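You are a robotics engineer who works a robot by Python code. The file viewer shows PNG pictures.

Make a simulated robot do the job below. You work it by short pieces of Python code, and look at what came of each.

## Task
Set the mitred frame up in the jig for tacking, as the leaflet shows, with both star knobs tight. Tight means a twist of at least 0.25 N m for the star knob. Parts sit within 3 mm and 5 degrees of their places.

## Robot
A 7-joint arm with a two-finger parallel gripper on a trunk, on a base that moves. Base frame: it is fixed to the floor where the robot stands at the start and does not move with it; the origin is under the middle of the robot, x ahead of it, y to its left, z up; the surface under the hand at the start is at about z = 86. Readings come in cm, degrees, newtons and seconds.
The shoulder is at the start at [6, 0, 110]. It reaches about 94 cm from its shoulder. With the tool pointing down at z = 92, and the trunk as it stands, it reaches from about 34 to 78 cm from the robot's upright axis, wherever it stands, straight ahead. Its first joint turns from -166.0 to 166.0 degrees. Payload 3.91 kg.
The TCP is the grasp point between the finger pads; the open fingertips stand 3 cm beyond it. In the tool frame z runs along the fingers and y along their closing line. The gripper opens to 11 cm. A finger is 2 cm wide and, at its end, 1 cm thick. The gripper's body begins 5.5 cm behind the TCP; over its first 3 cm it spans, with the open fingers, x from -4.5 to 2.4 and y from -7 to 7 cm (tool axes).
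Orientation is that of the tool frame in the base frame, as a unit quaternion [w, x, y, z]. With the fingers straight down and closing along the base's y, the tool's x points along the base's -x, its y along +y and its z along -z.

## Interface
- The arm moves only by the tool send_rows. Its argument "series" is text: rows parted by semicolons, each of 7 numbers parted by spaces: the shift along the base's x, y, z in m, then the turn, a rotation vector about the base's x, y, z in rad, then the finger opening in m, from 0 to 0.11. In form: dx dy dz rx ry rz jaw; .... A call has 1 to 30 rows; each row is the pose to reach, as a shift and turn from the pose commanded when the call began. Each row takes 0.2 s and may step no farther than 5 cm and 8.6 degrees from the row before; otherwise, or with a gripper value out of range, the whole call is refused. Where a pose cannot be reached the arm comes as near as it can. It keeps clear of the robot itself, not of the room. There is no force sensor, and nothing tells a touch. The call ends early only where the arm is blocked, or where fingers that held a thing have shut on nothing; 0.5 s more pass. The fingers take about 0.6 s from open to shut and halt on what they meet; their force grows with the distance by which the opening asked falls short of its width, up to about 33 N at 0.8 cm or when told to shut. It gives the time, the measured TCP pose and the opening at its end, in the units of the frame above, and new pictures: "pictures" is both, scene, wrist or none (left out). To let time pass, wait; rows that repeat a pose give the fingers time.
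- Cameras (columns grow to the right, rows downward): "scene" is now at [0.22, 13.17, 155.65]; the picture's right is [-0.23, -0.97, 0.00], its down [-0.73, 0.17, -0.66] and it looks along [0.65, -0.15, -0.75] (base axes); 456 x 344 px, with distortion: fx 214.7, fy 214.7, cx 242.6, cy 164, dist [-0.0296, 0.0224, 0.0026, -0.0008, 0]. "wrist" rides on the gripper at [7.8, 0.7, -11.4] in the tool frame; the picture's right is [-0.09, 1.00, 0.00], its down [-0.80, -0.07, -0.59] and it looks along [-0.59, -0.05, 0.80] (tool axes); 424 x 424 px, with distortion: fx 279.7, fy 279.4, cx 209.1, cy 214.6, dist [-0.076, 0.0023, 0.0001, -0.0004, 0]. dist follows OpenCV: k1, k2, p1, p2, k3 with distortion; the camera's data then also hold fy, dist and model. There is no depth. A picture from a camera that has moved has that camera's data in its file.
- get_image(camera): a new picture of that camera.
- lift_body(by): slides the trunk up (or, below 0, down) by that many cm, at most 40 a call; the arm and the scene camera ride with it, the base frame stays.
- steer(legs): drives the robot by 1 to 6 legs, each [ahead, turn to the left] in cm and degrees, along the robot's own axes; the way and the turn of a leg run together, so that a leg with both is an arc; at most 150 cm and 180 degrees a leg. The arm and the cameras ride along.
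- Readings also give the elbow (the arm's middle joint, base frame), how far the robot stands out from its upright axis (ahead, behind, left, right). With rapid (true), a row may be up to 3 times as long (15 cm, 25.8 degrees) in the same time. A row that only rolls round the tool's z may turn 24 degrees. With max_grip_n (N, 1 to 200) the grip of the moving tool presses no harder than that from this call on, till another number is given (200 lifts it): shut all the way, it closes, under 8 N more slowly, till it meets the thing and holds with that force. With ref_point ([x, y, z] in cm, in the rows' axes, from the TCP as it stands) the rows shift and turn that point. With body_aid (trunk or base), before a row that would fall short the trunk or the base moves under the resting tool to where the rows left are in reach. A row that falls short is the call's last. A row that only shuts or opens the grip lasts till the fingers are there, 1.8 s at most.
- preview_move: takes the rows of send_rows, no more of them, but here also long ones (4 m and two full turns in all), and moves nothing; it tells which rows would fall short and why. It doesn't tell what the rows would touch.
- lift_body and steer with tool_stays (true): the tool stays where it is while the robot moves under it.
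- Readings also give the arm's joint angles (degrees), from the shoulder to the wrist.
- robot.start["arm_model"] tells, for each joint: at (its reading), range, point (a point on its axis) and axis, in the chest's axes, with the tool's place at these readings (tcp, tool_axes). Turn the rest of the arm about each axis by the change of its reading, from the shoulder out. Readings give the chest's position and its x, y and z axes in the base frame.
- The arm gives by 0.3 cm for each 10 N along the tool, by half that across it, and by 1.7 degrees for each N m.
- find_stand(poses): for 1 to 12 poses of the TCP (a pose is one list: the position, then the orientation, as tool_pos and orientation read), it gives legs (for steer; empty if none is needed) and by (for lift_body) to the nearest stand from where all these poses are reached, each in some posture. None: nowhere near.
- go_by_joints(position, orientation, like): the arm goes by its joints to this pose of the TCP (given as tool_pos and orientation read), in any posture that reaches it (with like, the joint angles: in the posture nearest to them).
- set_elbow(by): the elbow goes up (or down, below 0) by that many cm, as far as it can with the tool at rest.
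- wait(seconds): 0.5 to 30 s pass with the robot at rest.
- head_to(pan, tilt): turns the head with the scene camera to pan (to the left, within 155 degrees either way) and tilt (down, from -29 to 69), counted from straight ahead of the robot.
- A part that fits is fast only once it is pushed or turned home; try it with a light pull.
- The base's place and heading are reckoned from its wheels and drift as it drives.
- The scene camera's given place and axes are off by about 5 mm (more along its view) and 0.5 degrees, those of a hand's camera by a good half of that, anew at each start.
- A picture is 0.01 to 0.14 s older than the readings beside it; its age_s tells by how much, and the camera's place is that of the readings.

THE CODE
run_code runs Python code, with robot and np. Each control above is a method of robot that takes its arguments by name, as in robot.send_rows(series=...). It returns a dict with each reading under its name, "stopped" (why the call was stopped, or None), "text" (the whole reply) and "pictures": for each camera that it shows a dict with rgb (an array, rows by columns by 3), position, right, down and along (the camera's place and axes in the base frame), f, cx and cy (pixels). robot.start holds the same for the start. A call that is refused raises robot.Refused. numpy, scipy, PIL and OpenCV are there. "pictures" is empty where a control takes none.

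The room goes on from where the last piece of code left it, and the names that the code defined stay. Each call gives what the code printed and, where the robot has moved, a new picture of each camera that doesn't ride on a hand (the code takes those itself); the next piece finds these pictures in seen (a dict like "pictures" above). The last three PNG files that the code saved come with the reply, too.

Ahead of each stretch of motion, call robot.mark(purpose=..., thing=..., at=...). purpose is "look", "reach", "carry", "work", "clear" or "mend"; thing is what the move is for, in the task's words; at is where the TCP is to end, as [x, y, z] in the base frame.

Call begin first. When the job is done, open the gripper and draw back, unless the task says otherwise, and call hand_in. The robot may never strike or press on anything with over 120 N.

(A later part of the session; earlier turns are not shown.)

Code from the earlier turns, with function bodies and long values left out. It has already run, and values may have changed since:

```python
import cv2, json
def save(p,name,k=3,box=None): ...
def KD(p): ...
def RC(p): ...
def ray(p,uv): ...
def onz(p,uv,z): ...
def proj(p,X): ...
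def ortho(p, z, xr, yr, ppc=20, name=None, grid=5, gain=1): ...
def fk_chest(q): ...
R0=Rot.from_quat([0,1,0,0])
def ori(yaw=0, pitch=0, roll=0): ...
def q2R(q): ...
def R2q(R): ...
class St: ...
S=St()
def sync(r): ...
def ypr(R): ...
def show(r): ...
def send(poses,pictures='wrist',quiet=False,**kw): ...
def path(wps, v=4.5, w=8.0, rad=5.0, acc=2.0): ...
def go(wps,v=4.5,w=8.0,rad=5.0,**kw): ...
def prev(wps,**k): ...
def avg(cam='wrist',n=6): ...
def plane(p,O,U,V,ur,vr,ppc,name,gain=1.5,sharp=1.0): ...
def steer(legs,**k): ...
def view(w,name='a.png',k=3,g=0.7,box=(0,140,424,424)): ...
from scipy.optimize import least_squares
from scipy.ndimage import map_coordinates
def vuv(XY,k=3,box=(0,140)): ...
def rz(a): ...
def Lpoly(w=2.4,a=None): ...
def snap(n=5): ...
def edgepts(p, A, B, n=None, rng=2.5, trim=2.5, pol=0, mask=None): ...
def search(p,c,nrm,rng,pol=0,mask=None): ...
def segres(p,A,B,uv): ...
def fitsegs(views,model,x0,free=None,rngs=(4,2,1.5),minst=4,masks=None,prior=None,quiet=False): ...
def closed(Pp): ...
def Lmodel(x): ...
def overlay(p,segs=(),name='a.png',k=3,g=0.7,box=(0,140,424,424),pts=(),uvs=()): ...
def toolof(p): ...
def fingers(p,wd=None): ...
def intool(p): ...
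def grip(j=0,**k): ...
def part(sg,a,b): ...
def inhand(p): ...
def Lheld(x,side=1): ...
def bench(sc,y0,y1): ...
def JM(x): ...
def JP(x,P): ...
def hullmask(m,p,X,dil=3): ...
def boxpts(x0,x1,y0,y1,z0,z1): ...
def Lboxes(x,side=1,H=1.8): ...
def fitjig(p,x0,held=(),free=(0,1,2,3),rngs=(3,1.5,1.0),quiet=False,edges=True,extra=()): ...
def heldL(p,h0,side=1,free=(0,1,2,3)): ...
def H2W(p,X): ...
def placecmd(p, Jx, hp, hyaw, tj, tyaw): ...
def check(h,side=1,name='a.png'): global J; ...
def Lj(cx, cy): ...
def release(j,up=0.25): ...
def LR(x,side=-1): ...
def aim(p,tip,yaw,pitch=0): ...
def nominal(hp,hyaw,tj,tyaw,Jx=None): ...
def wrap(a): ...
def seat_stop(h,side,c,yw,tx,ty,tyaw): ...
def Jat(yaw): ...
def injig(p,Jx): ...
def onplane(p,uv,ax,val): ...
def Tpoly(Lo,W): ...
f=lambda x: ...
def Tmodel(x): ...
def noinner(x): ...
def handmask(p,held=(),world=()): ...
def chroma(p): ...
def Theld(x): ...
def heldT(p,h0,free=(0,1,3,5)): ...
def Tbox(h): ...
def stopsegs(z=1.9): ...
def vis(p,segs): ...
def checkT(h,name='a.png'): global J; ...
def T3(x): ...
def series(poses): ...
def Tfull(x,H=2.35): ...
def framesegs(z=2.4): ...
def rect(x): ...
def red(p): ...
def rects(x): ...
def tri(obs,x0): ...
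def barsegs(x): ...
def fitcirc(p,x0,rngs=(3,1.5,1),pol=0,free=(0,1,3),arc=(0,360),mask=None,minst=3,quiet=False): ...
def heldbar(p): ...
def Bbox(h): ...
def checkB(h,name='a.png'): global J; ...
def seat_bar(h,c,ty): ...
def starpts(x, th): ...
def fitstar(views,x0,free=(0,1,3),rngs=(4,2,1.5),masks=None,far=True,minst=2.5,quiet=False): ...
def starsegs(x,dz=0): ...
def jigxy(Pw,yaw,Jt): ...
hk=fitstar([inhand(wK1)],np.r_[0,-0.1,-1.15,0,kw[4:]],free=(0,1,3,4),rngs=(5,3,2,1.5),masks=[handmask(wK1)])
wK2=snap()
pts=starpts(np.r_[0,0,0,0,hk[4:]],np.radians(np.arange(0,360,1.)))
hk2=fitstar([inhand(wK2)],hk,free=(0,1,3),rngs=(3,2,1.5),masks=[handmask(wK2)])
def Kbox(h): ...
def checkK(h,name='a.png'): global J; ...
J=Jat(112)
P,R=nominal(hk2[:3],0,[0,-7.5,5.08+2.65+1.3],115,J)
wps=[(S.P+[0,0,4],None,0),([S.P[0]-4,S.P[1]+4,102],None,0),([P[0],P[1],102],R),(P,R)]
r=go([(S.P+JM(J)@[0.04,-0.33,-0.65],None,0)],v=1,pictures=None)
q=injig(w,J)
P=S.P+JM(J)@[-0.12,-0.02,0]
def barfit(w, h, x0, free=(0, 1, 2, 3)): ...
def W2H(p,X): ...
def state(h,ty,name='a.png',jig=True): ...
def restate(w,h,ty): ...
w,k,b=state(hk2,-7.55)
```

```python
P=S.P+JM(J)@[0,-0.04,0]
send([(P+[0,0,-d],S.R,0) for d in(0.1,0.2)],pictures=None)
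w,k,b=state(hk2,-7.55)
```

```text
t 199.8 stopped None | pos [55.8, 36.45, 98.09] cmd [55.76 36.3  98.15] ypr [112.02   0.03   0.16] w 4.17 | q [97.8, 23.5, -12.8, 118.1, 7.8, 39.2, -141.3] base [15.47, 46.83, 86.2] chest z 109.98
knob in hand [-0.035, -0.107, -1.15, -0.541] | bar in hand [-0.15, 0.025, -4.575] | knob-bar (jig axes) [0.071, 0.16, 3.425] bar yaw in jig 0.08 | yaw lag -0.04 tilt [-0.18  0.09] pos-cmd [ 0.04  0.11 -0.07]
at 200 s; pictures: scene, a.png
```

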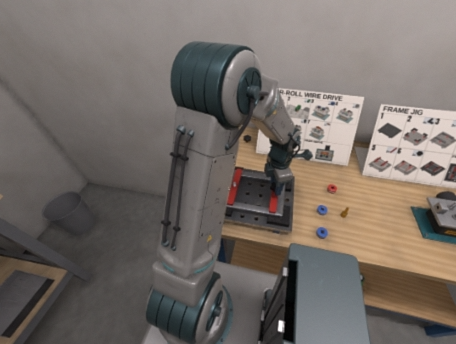

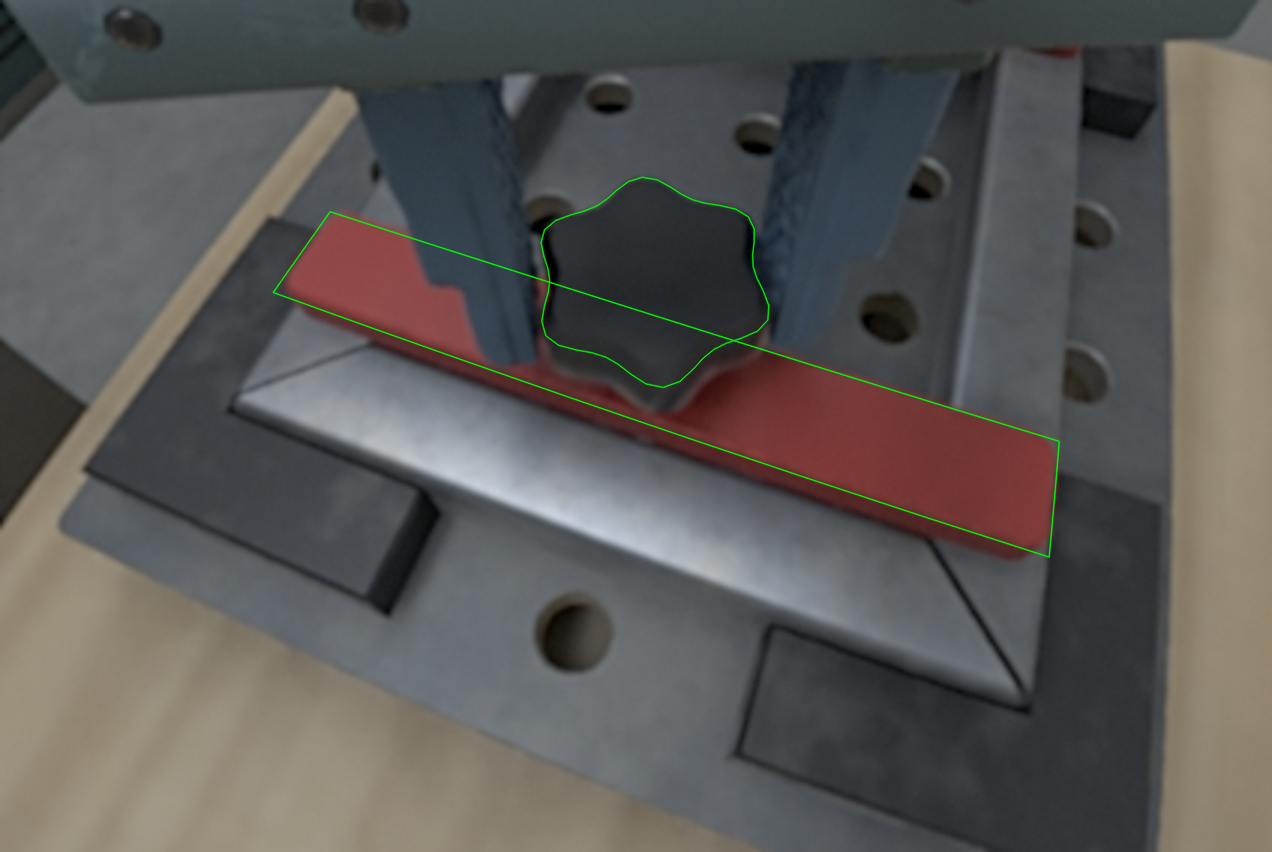

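```python
P=S.P+JM(J)@[0,-0.03,0]
send([(P+[0,0,-d],S.R,0) for d in(0.15,0.32,0.45)],pictures=None)
w,k,b=state(hk2,-7.55)
```

```text
t 200.6 stopped None | pos [55.77, 36.53, 97.86] cmd [55.76 36.27 97.7 ] ypr [112.02  -0.03  -0.16] w 4.17 | q [97.9, 23.8, -12.6, 118.2, 8.1, 38.7, -141.5] base [15.47, 46.83, 86.2] chest z 109.99
knob in hand [-0.045, -0.108, -1.15, -0.815] | bar in hand [-0.177, 0.078, -4.345] | knob-bar (jig axes) [0.113, 0.198, 3.195] bar yaw in jig 0.12 | yaw lag 0.08 tilt [-0.12 -0.05] pos-cmd [-0.02  0.28  0.2 ]
at 201 s; pictures: scene, a.png
```

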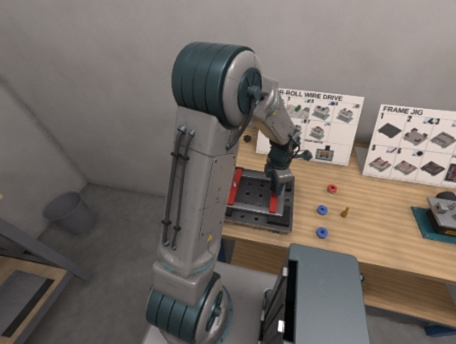

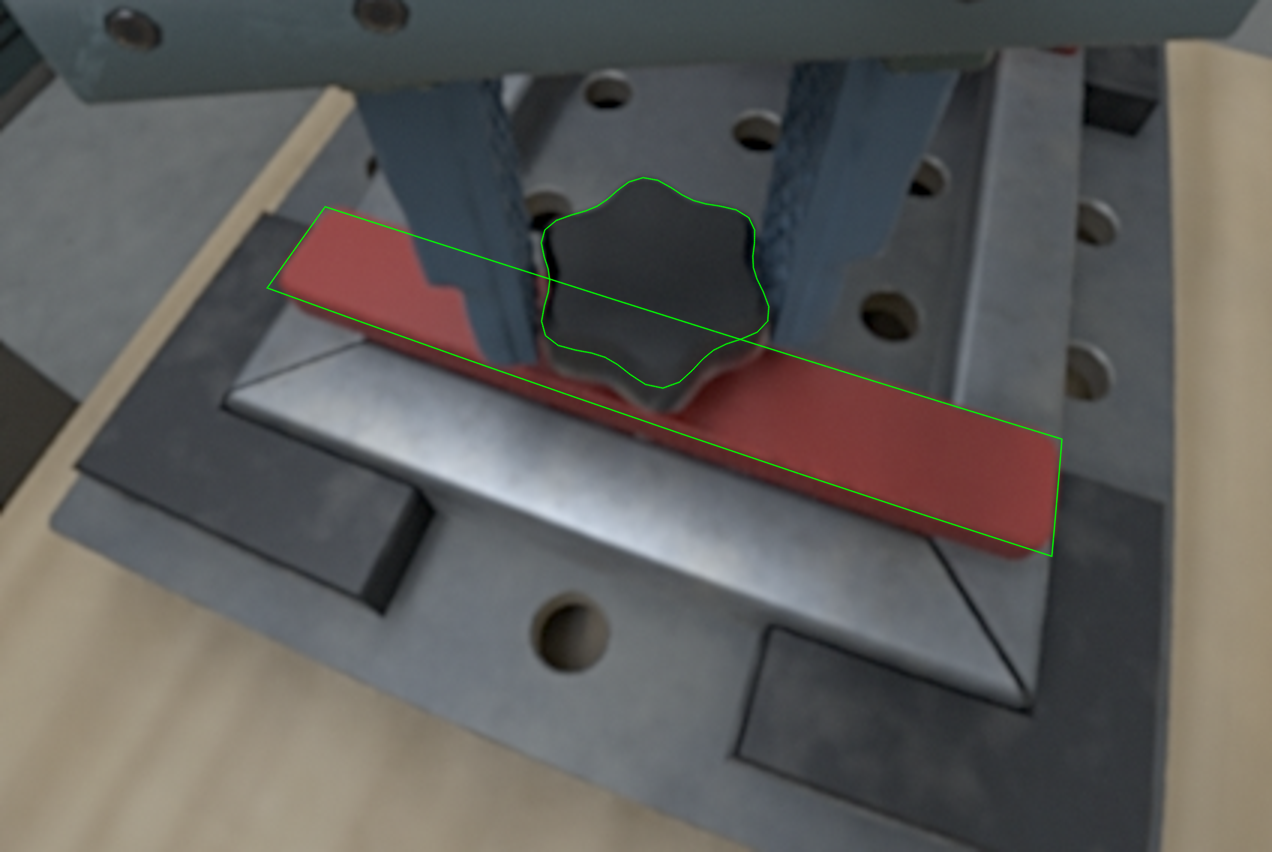

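```python
ECC=np.array([-0.07,0.08,0])
def turnrows(deg,axis_xy,z0,z1,jaw,e=None,step=20,pitch=0):
    e=ECC if e is None else e
    N=max(2,int(np.ceil(abs(deg)/step)))
    while True:
        k_=np.arange(N)+0.5; sp=np.minimum(1,np.minimum(k_,N-k_)/2+0.15); st=sp/sp.sum()
        if st.max()*abs(deg)<=step: break
        N+=1
    y0=ypr(S.R)[0]; out=[]
    for f in np.cumsum(st):
        y=y0+f*deg; out.append((np.r_[axis_xy[:2],z0+f*(z1-z0)]-rz(y)@e,ori(y,pitch),jaw))
    return out
def sendturn(rows,**kw):
    try: return send(rows,pictures=None,**kw)
    except robot.Refused as e_:
        print('plain refused:',str(e_)[:120]); return send(rows,pictures=None,rapid=True,**kw)
AX=S.P+JM(J)@[0.03,0.06,0]+rz(ypr(S.R)[0])@ECC; TURNED=0
robot.mark(purpose='work',thing='star knob',at=(S.P-[0,0,0.3]).tolist())
r=sendturn(turnrows(-150,AX,S.P[2],S.P[2],0)); TURNED+=150
w,k,b=state(hk2,-7.55)
```

```text
t 202.8 stopped None | pos [55.93, 36.29, 97.74] cmd [55.75 36.13 97.7 ] ypr [-37.92   0.18   0.18] w 4.17 | q [69.3, 32.1, -48.9, 118.1, 34.7, 44.9, -15.3] base [15.47, 46.83, 86.2] chest z 109.97
knob in hand [-0.091, -0.098, -1.15, -0.079] | bar in hand [0.016, -0.74, -5.528] | knob-bar (jig axes) [0.275, 0.589, 4.378] bar yaw in jig -0.37 | yaw lag 0.06 tilt [0.14 0.1 ] pos-cmd [0.1  0.17 0.08]
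at 203 s; pictures: scene, a.png
```

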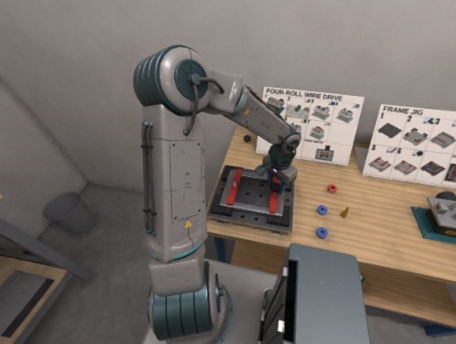

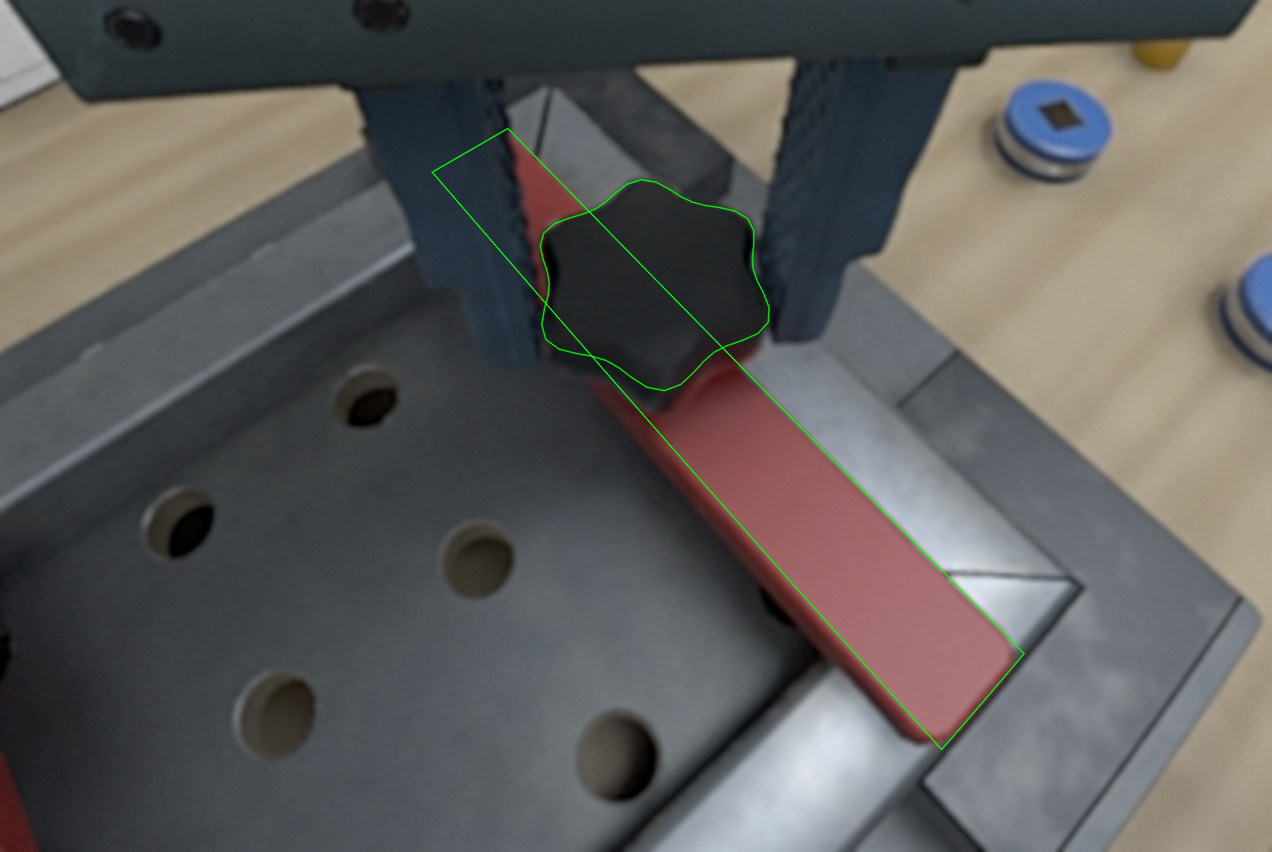

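```python
def state(h,name='a.png',w=None):
    global J
    w=w or snap(); yaw=ypr(toolof(w)[1])[0]
    k=h.copy(); best=None
    for ph in(0,15,30,45):
        try:
            kk=fitstar([inhand(w)],np.r_[h[:3],ph,h[4:]],free=(3,),rngs=(6,4),masks=[handmask(w)],quiet=True)
            kk=fitstar([inhand(w)],kk,free=(0,1,3),rngs=(3,2),masks=[handmask(w)],quiet=True); n=len(fitstar.uv[0])
            if best is None or n>best[0]: best=(n,kk)
        except Exception as e_: pass
    k=best[1]; k[3]=(k[3]+30)%60-30
    Jx=Jat(yaw); J=fitjig(w,Jx,Kbox(h),free=(0,1,2),rngs=(6,3,1.5,1),quiet=True); c=(H2W(w,h[:3])-J[:3])@JM(J)
    print('knob in hand',k[:4].round(2).tolist(),'| in jig',c.round(2).tolist(),'holes',len(np.unique(fitjig.hc,axis=0)),'| yaw lag %.2f %.2f'%(wrap(yaw-ypr(w['cR'])[0]),wrap(ypr(w['tR'])[0]-ypr(w['cR'])[0])),'tilt',ypr(toolof(w)[1])[1:],'pos-cmd',((toolof(w)[0]+w['tp'])/2-w['cP']).round(2),'z %.2f fk z %.2f'%((toolof(w)[0][2]+w['tp'][2])/2,fk_chest(w['q'])[0][2]+110))
    if name: overlay(inhand(w),starsegs(k),name,uvs=fitjig.uv)
    return w,k,c
state(hk2,None,w)
r=sendturn(turnrows(-210,AX,S.P[2],S.P[2]-0.08,0)); TURNED+=210
w,k,c=state(hk2)
```

```text
knob in hand [-0.09, -0.1, -1.15, -0.19] | in jig [-0.02, -7.51, 6.83] holes 4 | yaw lag 0.06 0.12 tilt [0.14 0.1 ] pos-cmd [0.1  0.17 0.08] z 97.78 fk z 97.83
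t 205.5 stopped None | pos [55.75, 36.52, 97.8] cmd [55.79 36.33 97.62] ypr [112.27  -0.13  -0.22] w 4.17 | q [51.4, 62.8, -84.5, 118.5, 68.0, 72.8, 168.8] base [15.47, 46.83, 86.2] chest z 110.02
knob in hand [-0.05, -0.1, -1.15, -1.23] | in jig [0.0, -7.52, 6.86] holes 6 | yaw lag 0.22 0.31 tilt [-0.32 -0.14] pos-cmd [0.04 0.23 0.15] z 97.77 fk z 97.68
at 205 s; pictures: scene, a.png
```

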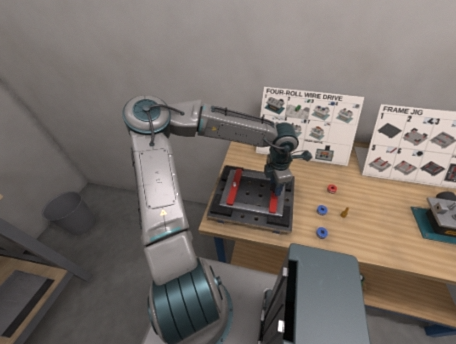

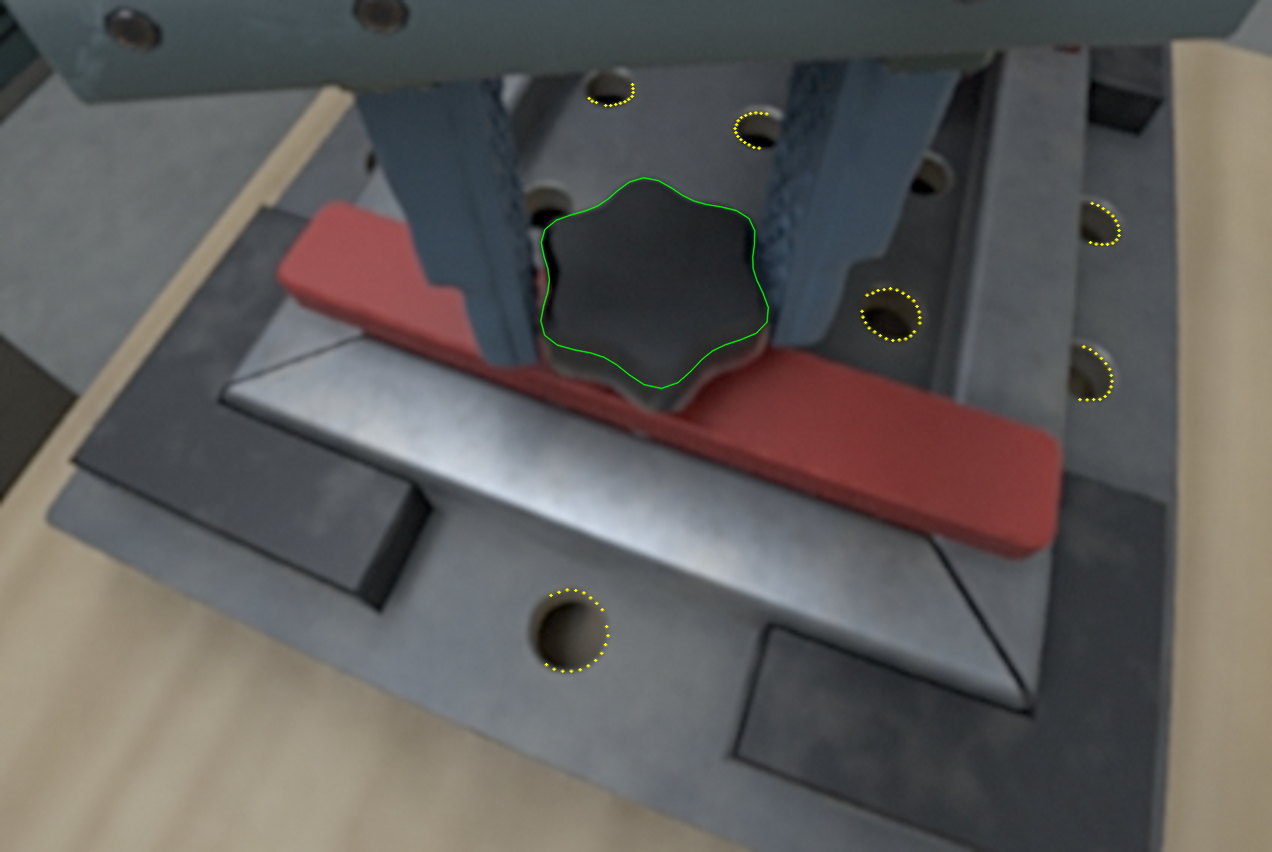

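```python
restate(w,hk2,-7.55); print(S.last['elbow'],S.last["joints allow a turn about the tool's z of"]); wR1=w
```

```text
before [-0.17  0.09 -4.18] [0.15 0.19 3.03] [0.04 0.23 0.15]
[45.62, 69.32, 127.2] [0.0, -360.0]
at 205 s; pictures: none, as the robot has not moved
```

```python
def stroke(back,fwd,h,step=20,name='a.png'):
    global TURNED
    if back:
        rows=[(S.P,S.R,5.4)]+turnrows(back,AX,S.P[2],S.P[2],5.4,step=23); rows.append((rows[-1][0],rows[-1][1],0))
        r=sendturn(rows); assert r['stopped'] is None and 4.0<r['width']<4.35
        state(h,None)
    r=sendturn(turnrows(-fwd,AX,S.P[2],S.P[2]-0.15*fwd/360,0,step=step)); TURNED+=fwd; print('turned',TURNED)
    return state(h,name)
w,k,c=stroke(360,300,hk2)
```

```text
t 211.0 stopped None | pos [55.83, 36.51, 97.49] cmd [55.79 36.33 97.62] ypr [111.92  -0.06   0.09] w 4.13 | q [97.2, 24.3, -13.4, 118.3, 8.6, 38.3, -141.8] base [15.47, 46.83, 86.2] chest z 110.06
knob in hand [0.14, -0.15, -1.15, 1.58] | in jig [0.08, -7.56, 6.6] holes 7 | yaw lag -0.02 -0.04 tilt [-0.11  0.1 ] pos-cmd [ 0.07  0.21 -0.14] z 97.48 fk z 97.48
t 214.8 stopped None | pos [55.69, 36.48, 97.29] cmd [55.69 36.33 97.5 ] ypr [171.85  -0.47   0.2 ] w 4.12 | q [53.1, 54.4, -77.7, 118.8, 62.3, 64.1, 112.9] base [15.47, 46.83, 86.2] chest z 110.1
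turned 660
knob in hand [0.17, -0.15, -1.15, 1.3] | in jig [0.07, -7.44, 6.49] holes 9 | yaw lag -0.19 -0.11 tilt [-0.48  0.17] pos-cmd [ 0.04  0.18 -0.12] z 97.37 fk z 97.47
at 215 s; pictures: scene, a.png
```

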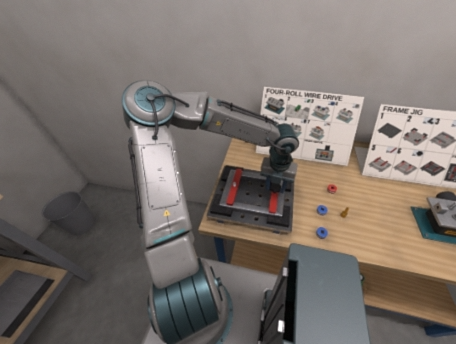

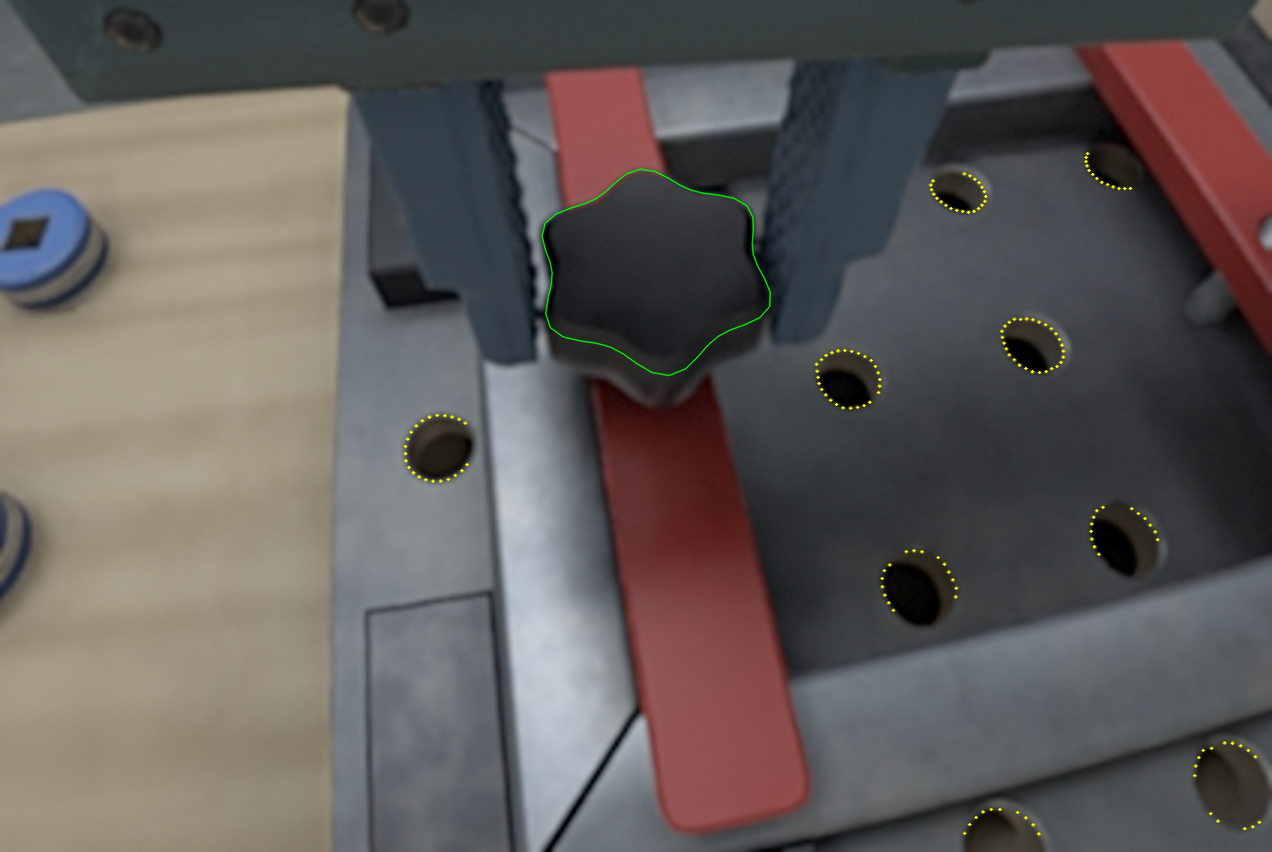

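```python
hk3=hk2.copy(); hk3[:3]=-0.04,-0.13,-0.86
def stroke(back,fwd,h,step=20,name='a.png',N=12):
    global TURNED
    if back:
        rows=[(S.P,S.R,5.4)]+turnrows(back,AX,S.P[2],S.P[2],5.4,step=23); rows.append((rows[-1][0],rows[-1][1],0))
        r=sendturn(rows,max_grip_n=N); assert r['stopped'] is None and 4.0<r['width']<4.35
        state(h,None)
    r=sendturn(turnrows(-fwd,AX,S.P[2],S.P[2]-0.15*fwd/360,0,step=step)); TURNED+=fwd; print('turned',TURNED)
    return state(h,name)
w,k,c=stroke(300,300,hk3)
```

```text
t 220.0 stopped None | pos [55.73, 36.5, 97.29] cmd [55.79 36.33 97.5 ] ypr [112.17  -0.1   -0.06] w 4.19 | q [97.9, 24.3, -12.6, 118.4, 8.2, 38.0, -141.8] base [15.47, 46.83, 86.2] chest z 110.1
knob in hand [-0.08, -0.08, -0.86, -0.71] | in jig [0.08, -7.57, 6.82] holes 7 | yaw lag 0.24 0.21 tilt [-0.05  0.06] pos-cmd [-0.02  0.17 -0.15] z 97.34 fk z 97.39
t 223.8 stopped None | pos [55.82, 36.42, 97.31] cmd [55.69 36.33 97.37] ypr [172.2   -0.45  -0.15] w 4.19 | q [53.4, 54.8, -77.8, 118.7, 62.6, 64.7, 112.2] base [15.47, 46.83, 86.2] chest z 110.05
turned 960
knob in hand [-0.08, -0.14, -0.86, 0.4] | in jig [0.08, -7.47, 6.72] holes 9 | yaw lag 0.25 0.24 tilt [-0.38 -0.15] pos-cmd [ 0.08  0.1  -0.06] z 97.31 fk z 97.38
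at 224 s; pictures: scene, a.png
```

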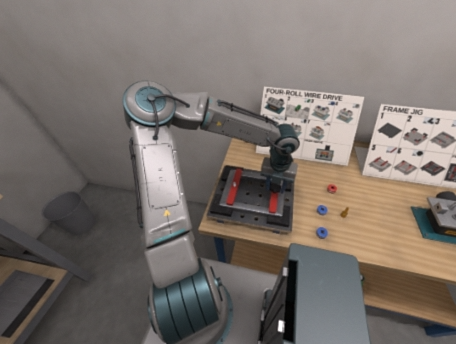

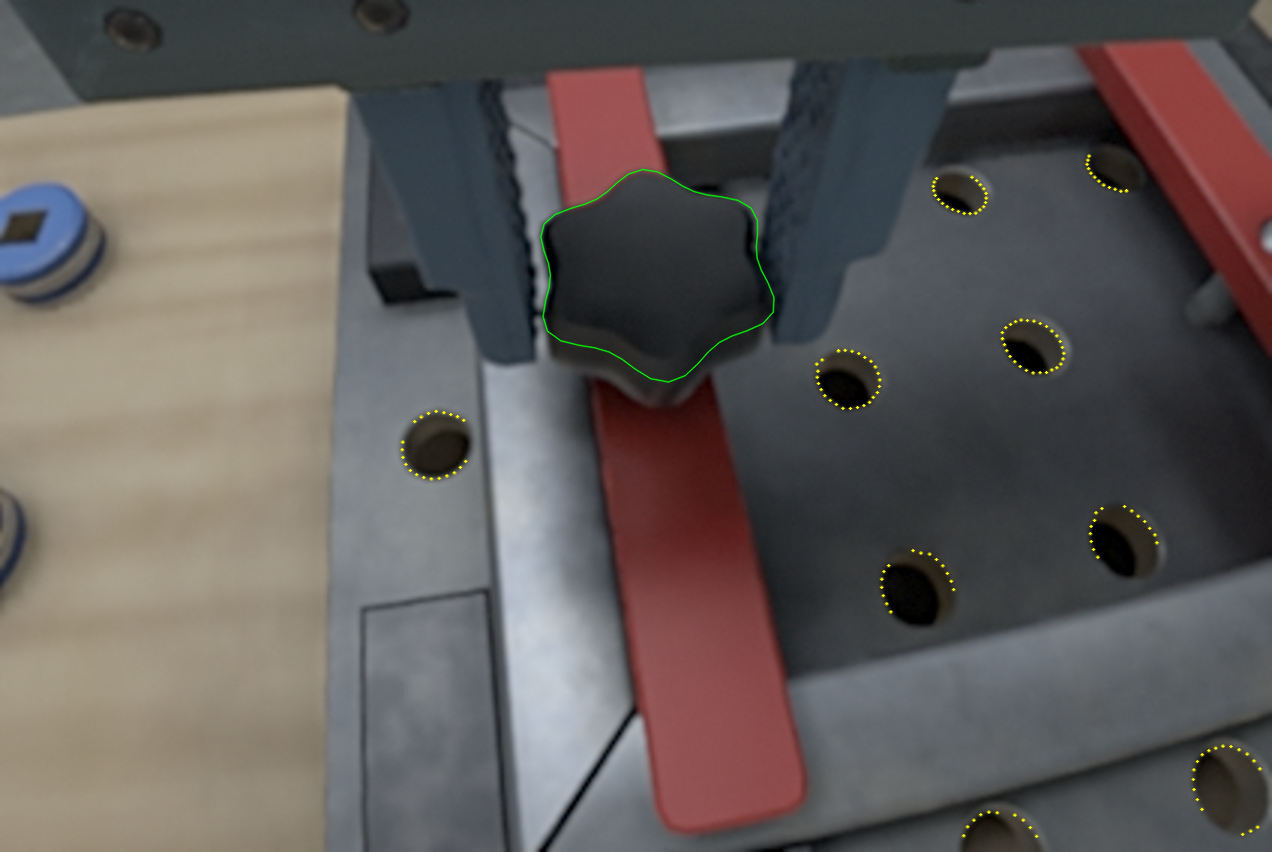

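```python
wR3=w
def stroke(back,fwd,h,step=20,name='a.png',N=12,ty=-7.55):
    global TURNED
    if back:
        rows=[(S.P,S.R,5.4)]+turnrows(back,AX,S.P[2],S.P[2],5.4,step=23); rows.append((rows[-1][0],rows[-1][1],0))
        r=sendturn(rows,max_grip_n=N); assert r['stopped'] is None and 4.0<r['width']<4.35
        w,_,_=state(h,None); restate(w,h,ty)
    r=sendturn(turnrows(-fwd,AX,S.P[2],S.P[2]-0.14*fwd/360,0,step=step)); TURNED+=fwd; print('turned',TURNED)
    return state(h,name)
w,k,c=stroke(300,300,hk3)
```

```text
t 229.1 stopped None | pos [55.82, 36.5, 97.32] cmd [55.79 36.33 97.37] ypr [112.02  -0.     0.  ] w 4.19 | q [98.4, 24.4, -12.1, 118.4, 8.1, 38.0, -141.6] base [15.47, 46.83, 86.2] chest z 110.08
knob in hand [-0.16, -0.09, -0.86, -0.56] | in jig [0.04, -7.51, 6.77] holes 7 | yaw lag 0.07 0.06 tilt [-0.03  0.18] pos-cmd [ 0.02  0.14 -0.07] z 97.30 fk z 97.29
before [-0.17  0.06 -3.83] [0.12 0.2  2.97] [ 0.02  0.14 -0.07]
t 232.9 stopped None | pos [55.81, 36.54, 97.23] cmd [55.69 36.33 97.25] ypr [172.2   -0.34  -0.02] w 4.19 | q [53.4, 54.8, -77.6, 118.8, 62.7, 64.4, 112.0] base [15.47, 46.83, 86.2] chest z 110.04
turned 1260
knob in hand [-0.14, -0.14, -0.86, 1.53] | in jig [0.02, -7.45, 6.62] holes 9 | yaw lag 0.25 0.24 tilt [-0.49 -0.05] pos-cmd [ 0.07  0.22 -0.04] z 97.21 fk z 97.25
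at 233 s; pictures: scene, a.png
```

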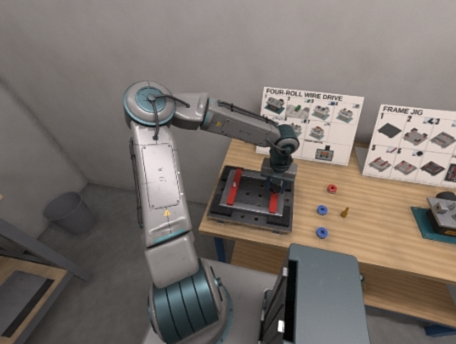

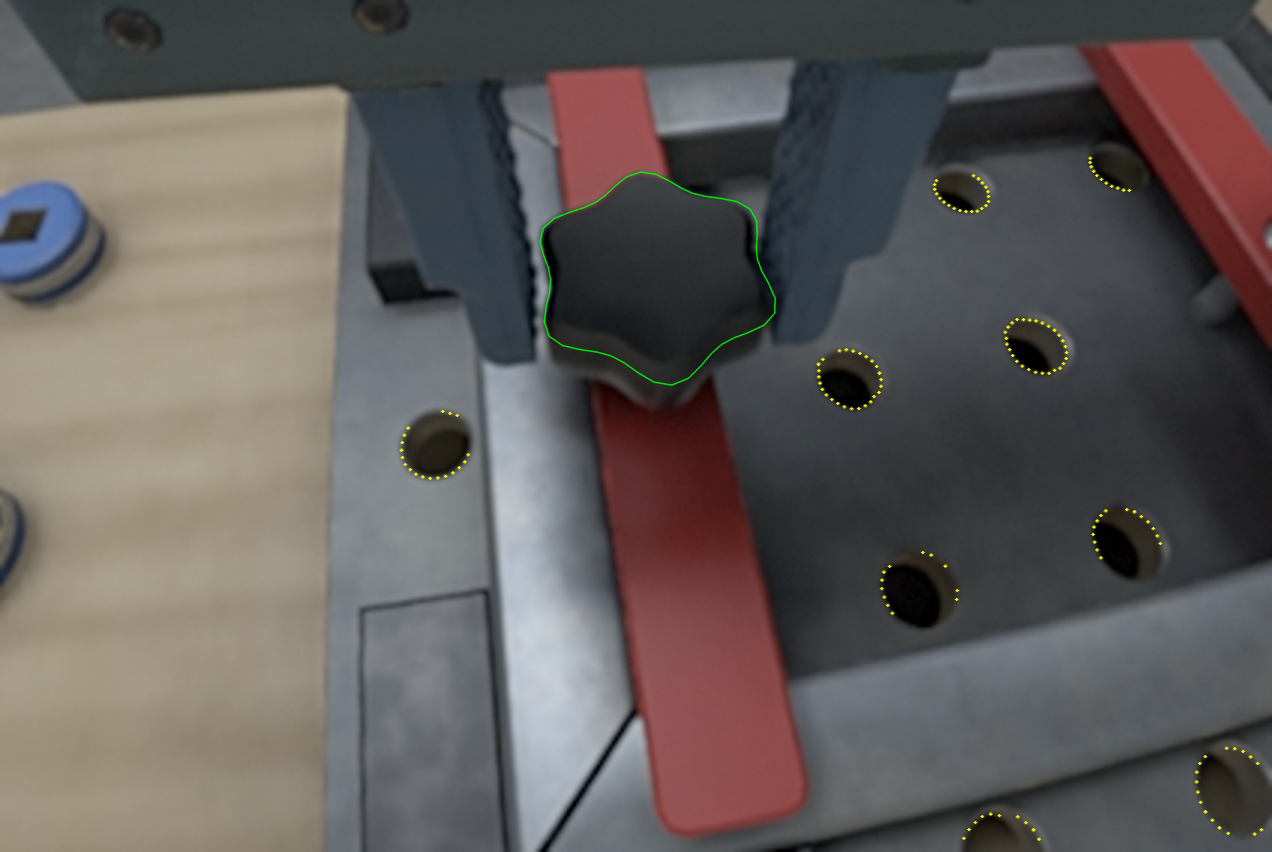

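```python
hk3[2]=-1.02
def lagof(w): return (wrap(ypr(toolof(w)[1])[0]-ypr(w['cR'])[0])+wrap(ypr(w['tR'])[0]-ypr(w['cR'])[0]))/2
w,k,c=stroke(300,150,hk3)
if abs(k[3])<4 and lagof(w)<0.6: w,k,c=stroke(0,150,hk3)
```

```text
t 238.2 stopped None | pos [55.88, 36.38, 97.18] cmd [55.79 36.33 97.25] ypr [111.86  -0.06   0.09] w 4.19 | q [97.1, 24.7, -13.6, 118.4, 9.1, 37.9, -142.4] base [15.47, 46.83, 86.2] chest z 110.03
knob in hand [0.03, -0.1, -1.02, 0.17] | in jig [0.07, -7.55, 6.41] holes 6 | yaw lag 0.03 -0.10 tilt [-0.05  0.05] pos-cmd [ 0.1   0.12 -0.07] z 97.19 fk z 97.16
before [-0.12  0.06 -3.69] [0.14 0.15 2.67] [ 0.1   0.12 -0.07]
t 240.4 stopped None | pos [55.91, 36.33, 97.13] cmd [55.75 36.13 97.2 ] ypr [-38.28   0.03   0.25] w 4.19 | q [69.0, 33.3, -49.6, 118.4, 36.8, 44.9, -16.8] base [15.47, 46.83, 86.2] chest z 109.92
turned 1410
knob in hand [-0.0, -0.11, -1.02, 0.78] | in jig [-0.04, -7.49, 6.3] holes 4 | yaw lag -0.25 -0.24 tilt [-0.08  0.27] pos-cmd [ 0.11  0.2  -0.05] z 97.15 fk z 97.20
t 242.5 stopped None | pos [55.53, 36.45, 97.15] cmd [55.69 36.33 97.14] ypr [172.2   -0.34  -0.02] w 4.19 | q [53.1, 55.4, -78.0, 119.0, 63.1, 64.7, 111.7] base [15.47, 46.83, 86.2] chest z 110.06
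turned 1560
knob in hand [-0.21, -0.14, -1.02, 27.67] | in jig [-0.19, -7.45, 6.37] holes 8 | yaw lag 0.34 0.24 tilt [-0.47 -0.02] pos-cmd [-0.13  0.2  -0.01] z 97.12 fk z 97.14
at 242 s; pictures: scene, a.png
```

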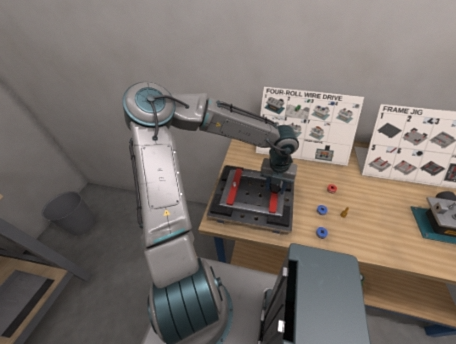

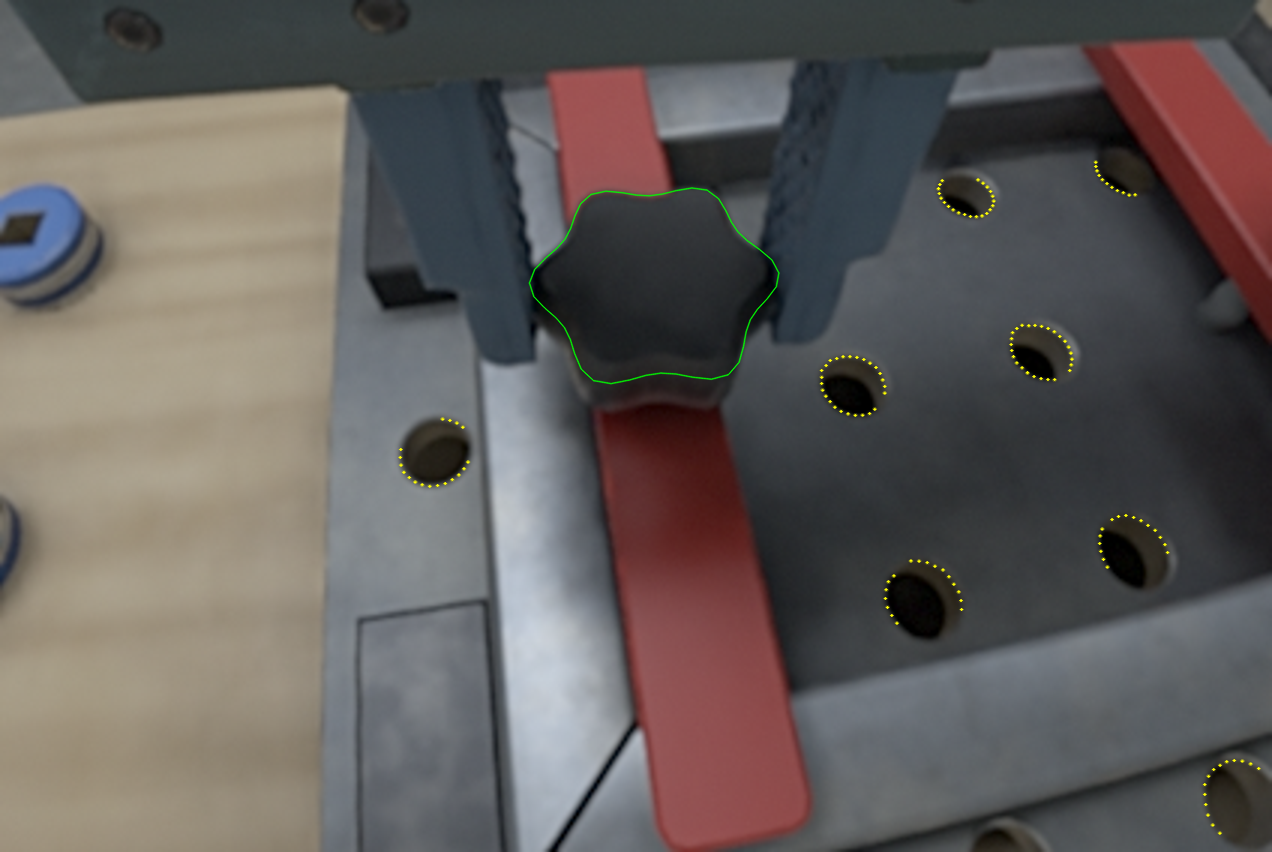

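```python
k_prev=k[3]
rows=[(S.P,S.R,0)]+turnrows(-15,AX,S.P[2],S.P[2],0,step=4)
r=sendturn(rows,max_grip_n=24)
w,k,c=state(hk3); print('knob followed by',15-(k[3]-k_prev)%60)
```

```text
t 244.7 stopped None | pos [55.69, 36.5, 97.09] cmd [55.71 36.34 97.14] ypr [156.93   0.02  -0.11] w 4.06 | q [52.8, 57.4, -79.5, 118.6, 64.3, 67.0, 126.3] base [15.47, 46.83, 86.2] chest z 110.05
knob in hand [-0.08, -0.15, -1.02, -15.55] | in jig [-0.05, -7.44, 6.35] holes 9 | yaw lag -0.02 -0.03 tilt [ 0.07 -0.05] pos-cmd [-0.01  0.22 -0.04] z 97.10 fk z 97.18
knob followed by -1.783525718903121
at 245 s; pictures: scene, a.png
```

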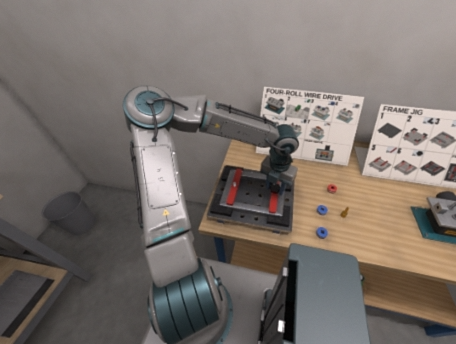

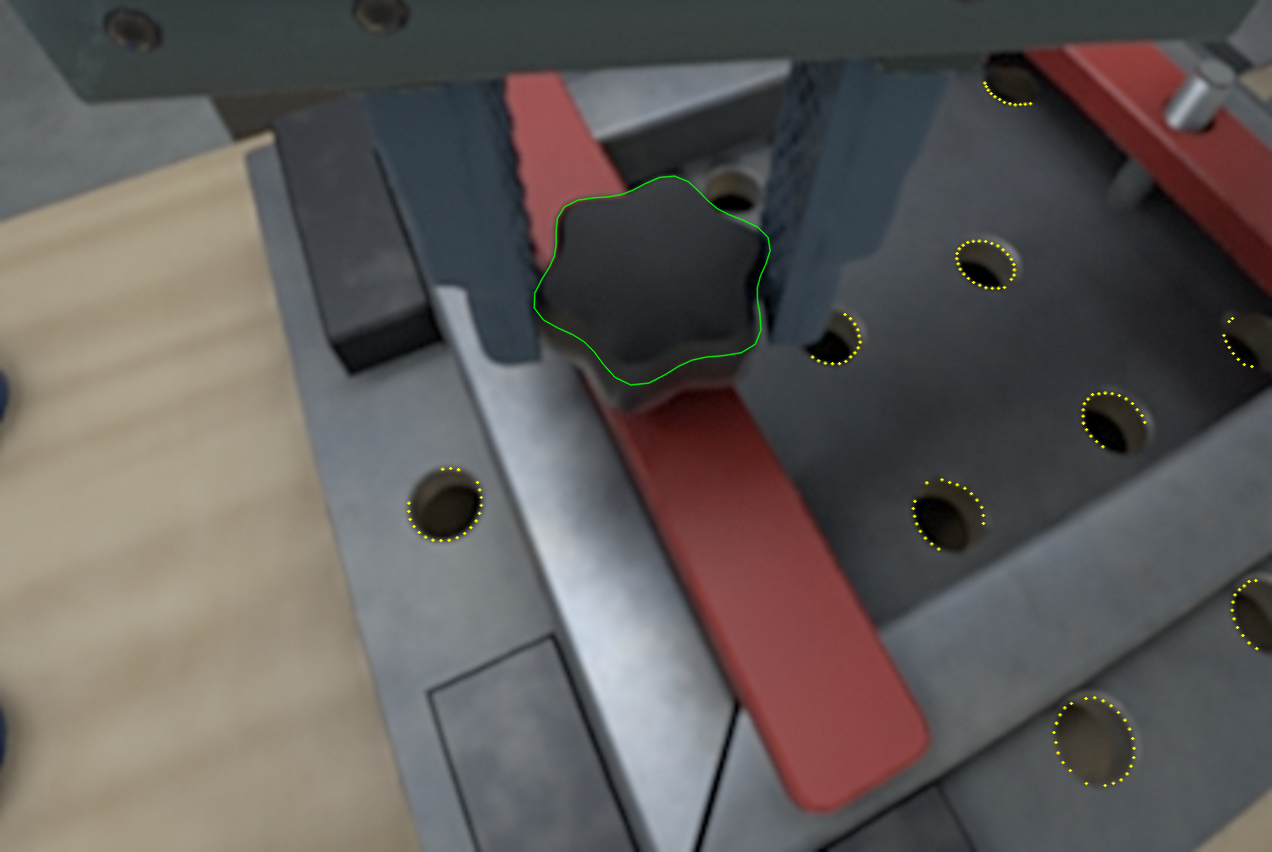

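```python
k_prev=k[3]
rows=[(S.P,S.R,0)]+turnrows(-15,AX,S.P[2],S.P[2],0,step=5)
r=sendturn(rows,max_grip_n=200)
wa,k,c=state(hk3); print('knob followed by',15-(k[3]-k_prev)%60)
robot.mark(purpose='clear',thing='star knob',at=(S.P+[0,0,6]).tolist())
r=grip(5.4)
wb,k2_,c=state(hk3,'b.png')
def dyaw(wa,wb,h):
    m=(1-np.maximum(handmask(wa,Kbox(h)),handmask(wb,Kbox(h)))).astype(np.uint8); m=cv2.erode(m,np.ones((9,9),np.uint8)); m[:8]=0; m[:,:8]=0; m[:,-8:]=0
    ga,gb=[cv2.GaussianBlur(p['f32'].mean(2),(0,0),1.0)-cv2.GaussianBlur(p['f32'].mean(2),(0,0),3) for p in(wa,wb)]
    vv,uu=np.nonzero(m&(np.abs(ga)>1.5)); q=inhand(wa); X=onz(q,np.c_[uu,vv],-5.3)
    def f(x):
        uv=proj(q,X@rz(-x[0]).T-x[1:4]); return map_coordinates(gb,[uv[:,1],uv[:,0]],order=1)-ga[vv,uu]
    o=least_squares(f,np.zeros(4)+1e-3,loss='soft_l1',diff_step=None,x_scale=1,jac='3-point'); print('hand moved: yaw, xyz',o.x.round(3).tolist())
dyaw(wa,wb,hk3)
```

```text
t 246.3 stopped None | pos [55.68, 36.47, 97.11] cmd [55.74 36.34 97.14] ypr [143.53   0.04  -0.11] w 3.99 | q [52.4, 59.7, -81.3, 118.5, 65.9, 69.2, 138.8] base [15.47, 46.83, 86.2] chest z 110.01
knob in hand [-0.03, -0.11, -1.02, -15.21] | in jig [0.01, -7.42, 6.3] holes 7 | yaw lag 1.54 1.57 tilt [-0.03 -0.07] pos-cmd [-0.03  0.14 -0.06] z 97.08 fk z 97.20
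knob followed by 14.656325922127813
t 246.9 stopped None | pos [55.64, 36.49, 97.09] cmd [55.74 36.34 97.14] ypr [141.97   0.04  -0.11] w 5.38 | q [52.3, 59.8, -81.4, 118.7, 66.1, 69.3, 140.1] base [15.47, 46.83, 86.2] chest z 109.93
knob in hand [-0.1, -0.19, -1.02, -13.0] | in jig [-0.11, -7.49, 6.35] holes 7 | yaw lag -0.06 0.01 tilt [-0.05 -0.1 ] pos-cmd [-0.08  0.16 -0.07] z 97.07 fk z 97.16
hand moved: yaw, xyz [-1.59, 0.061, 0.074, -0.041]
at 247 s; pictures: scene, a.png, b.png
```

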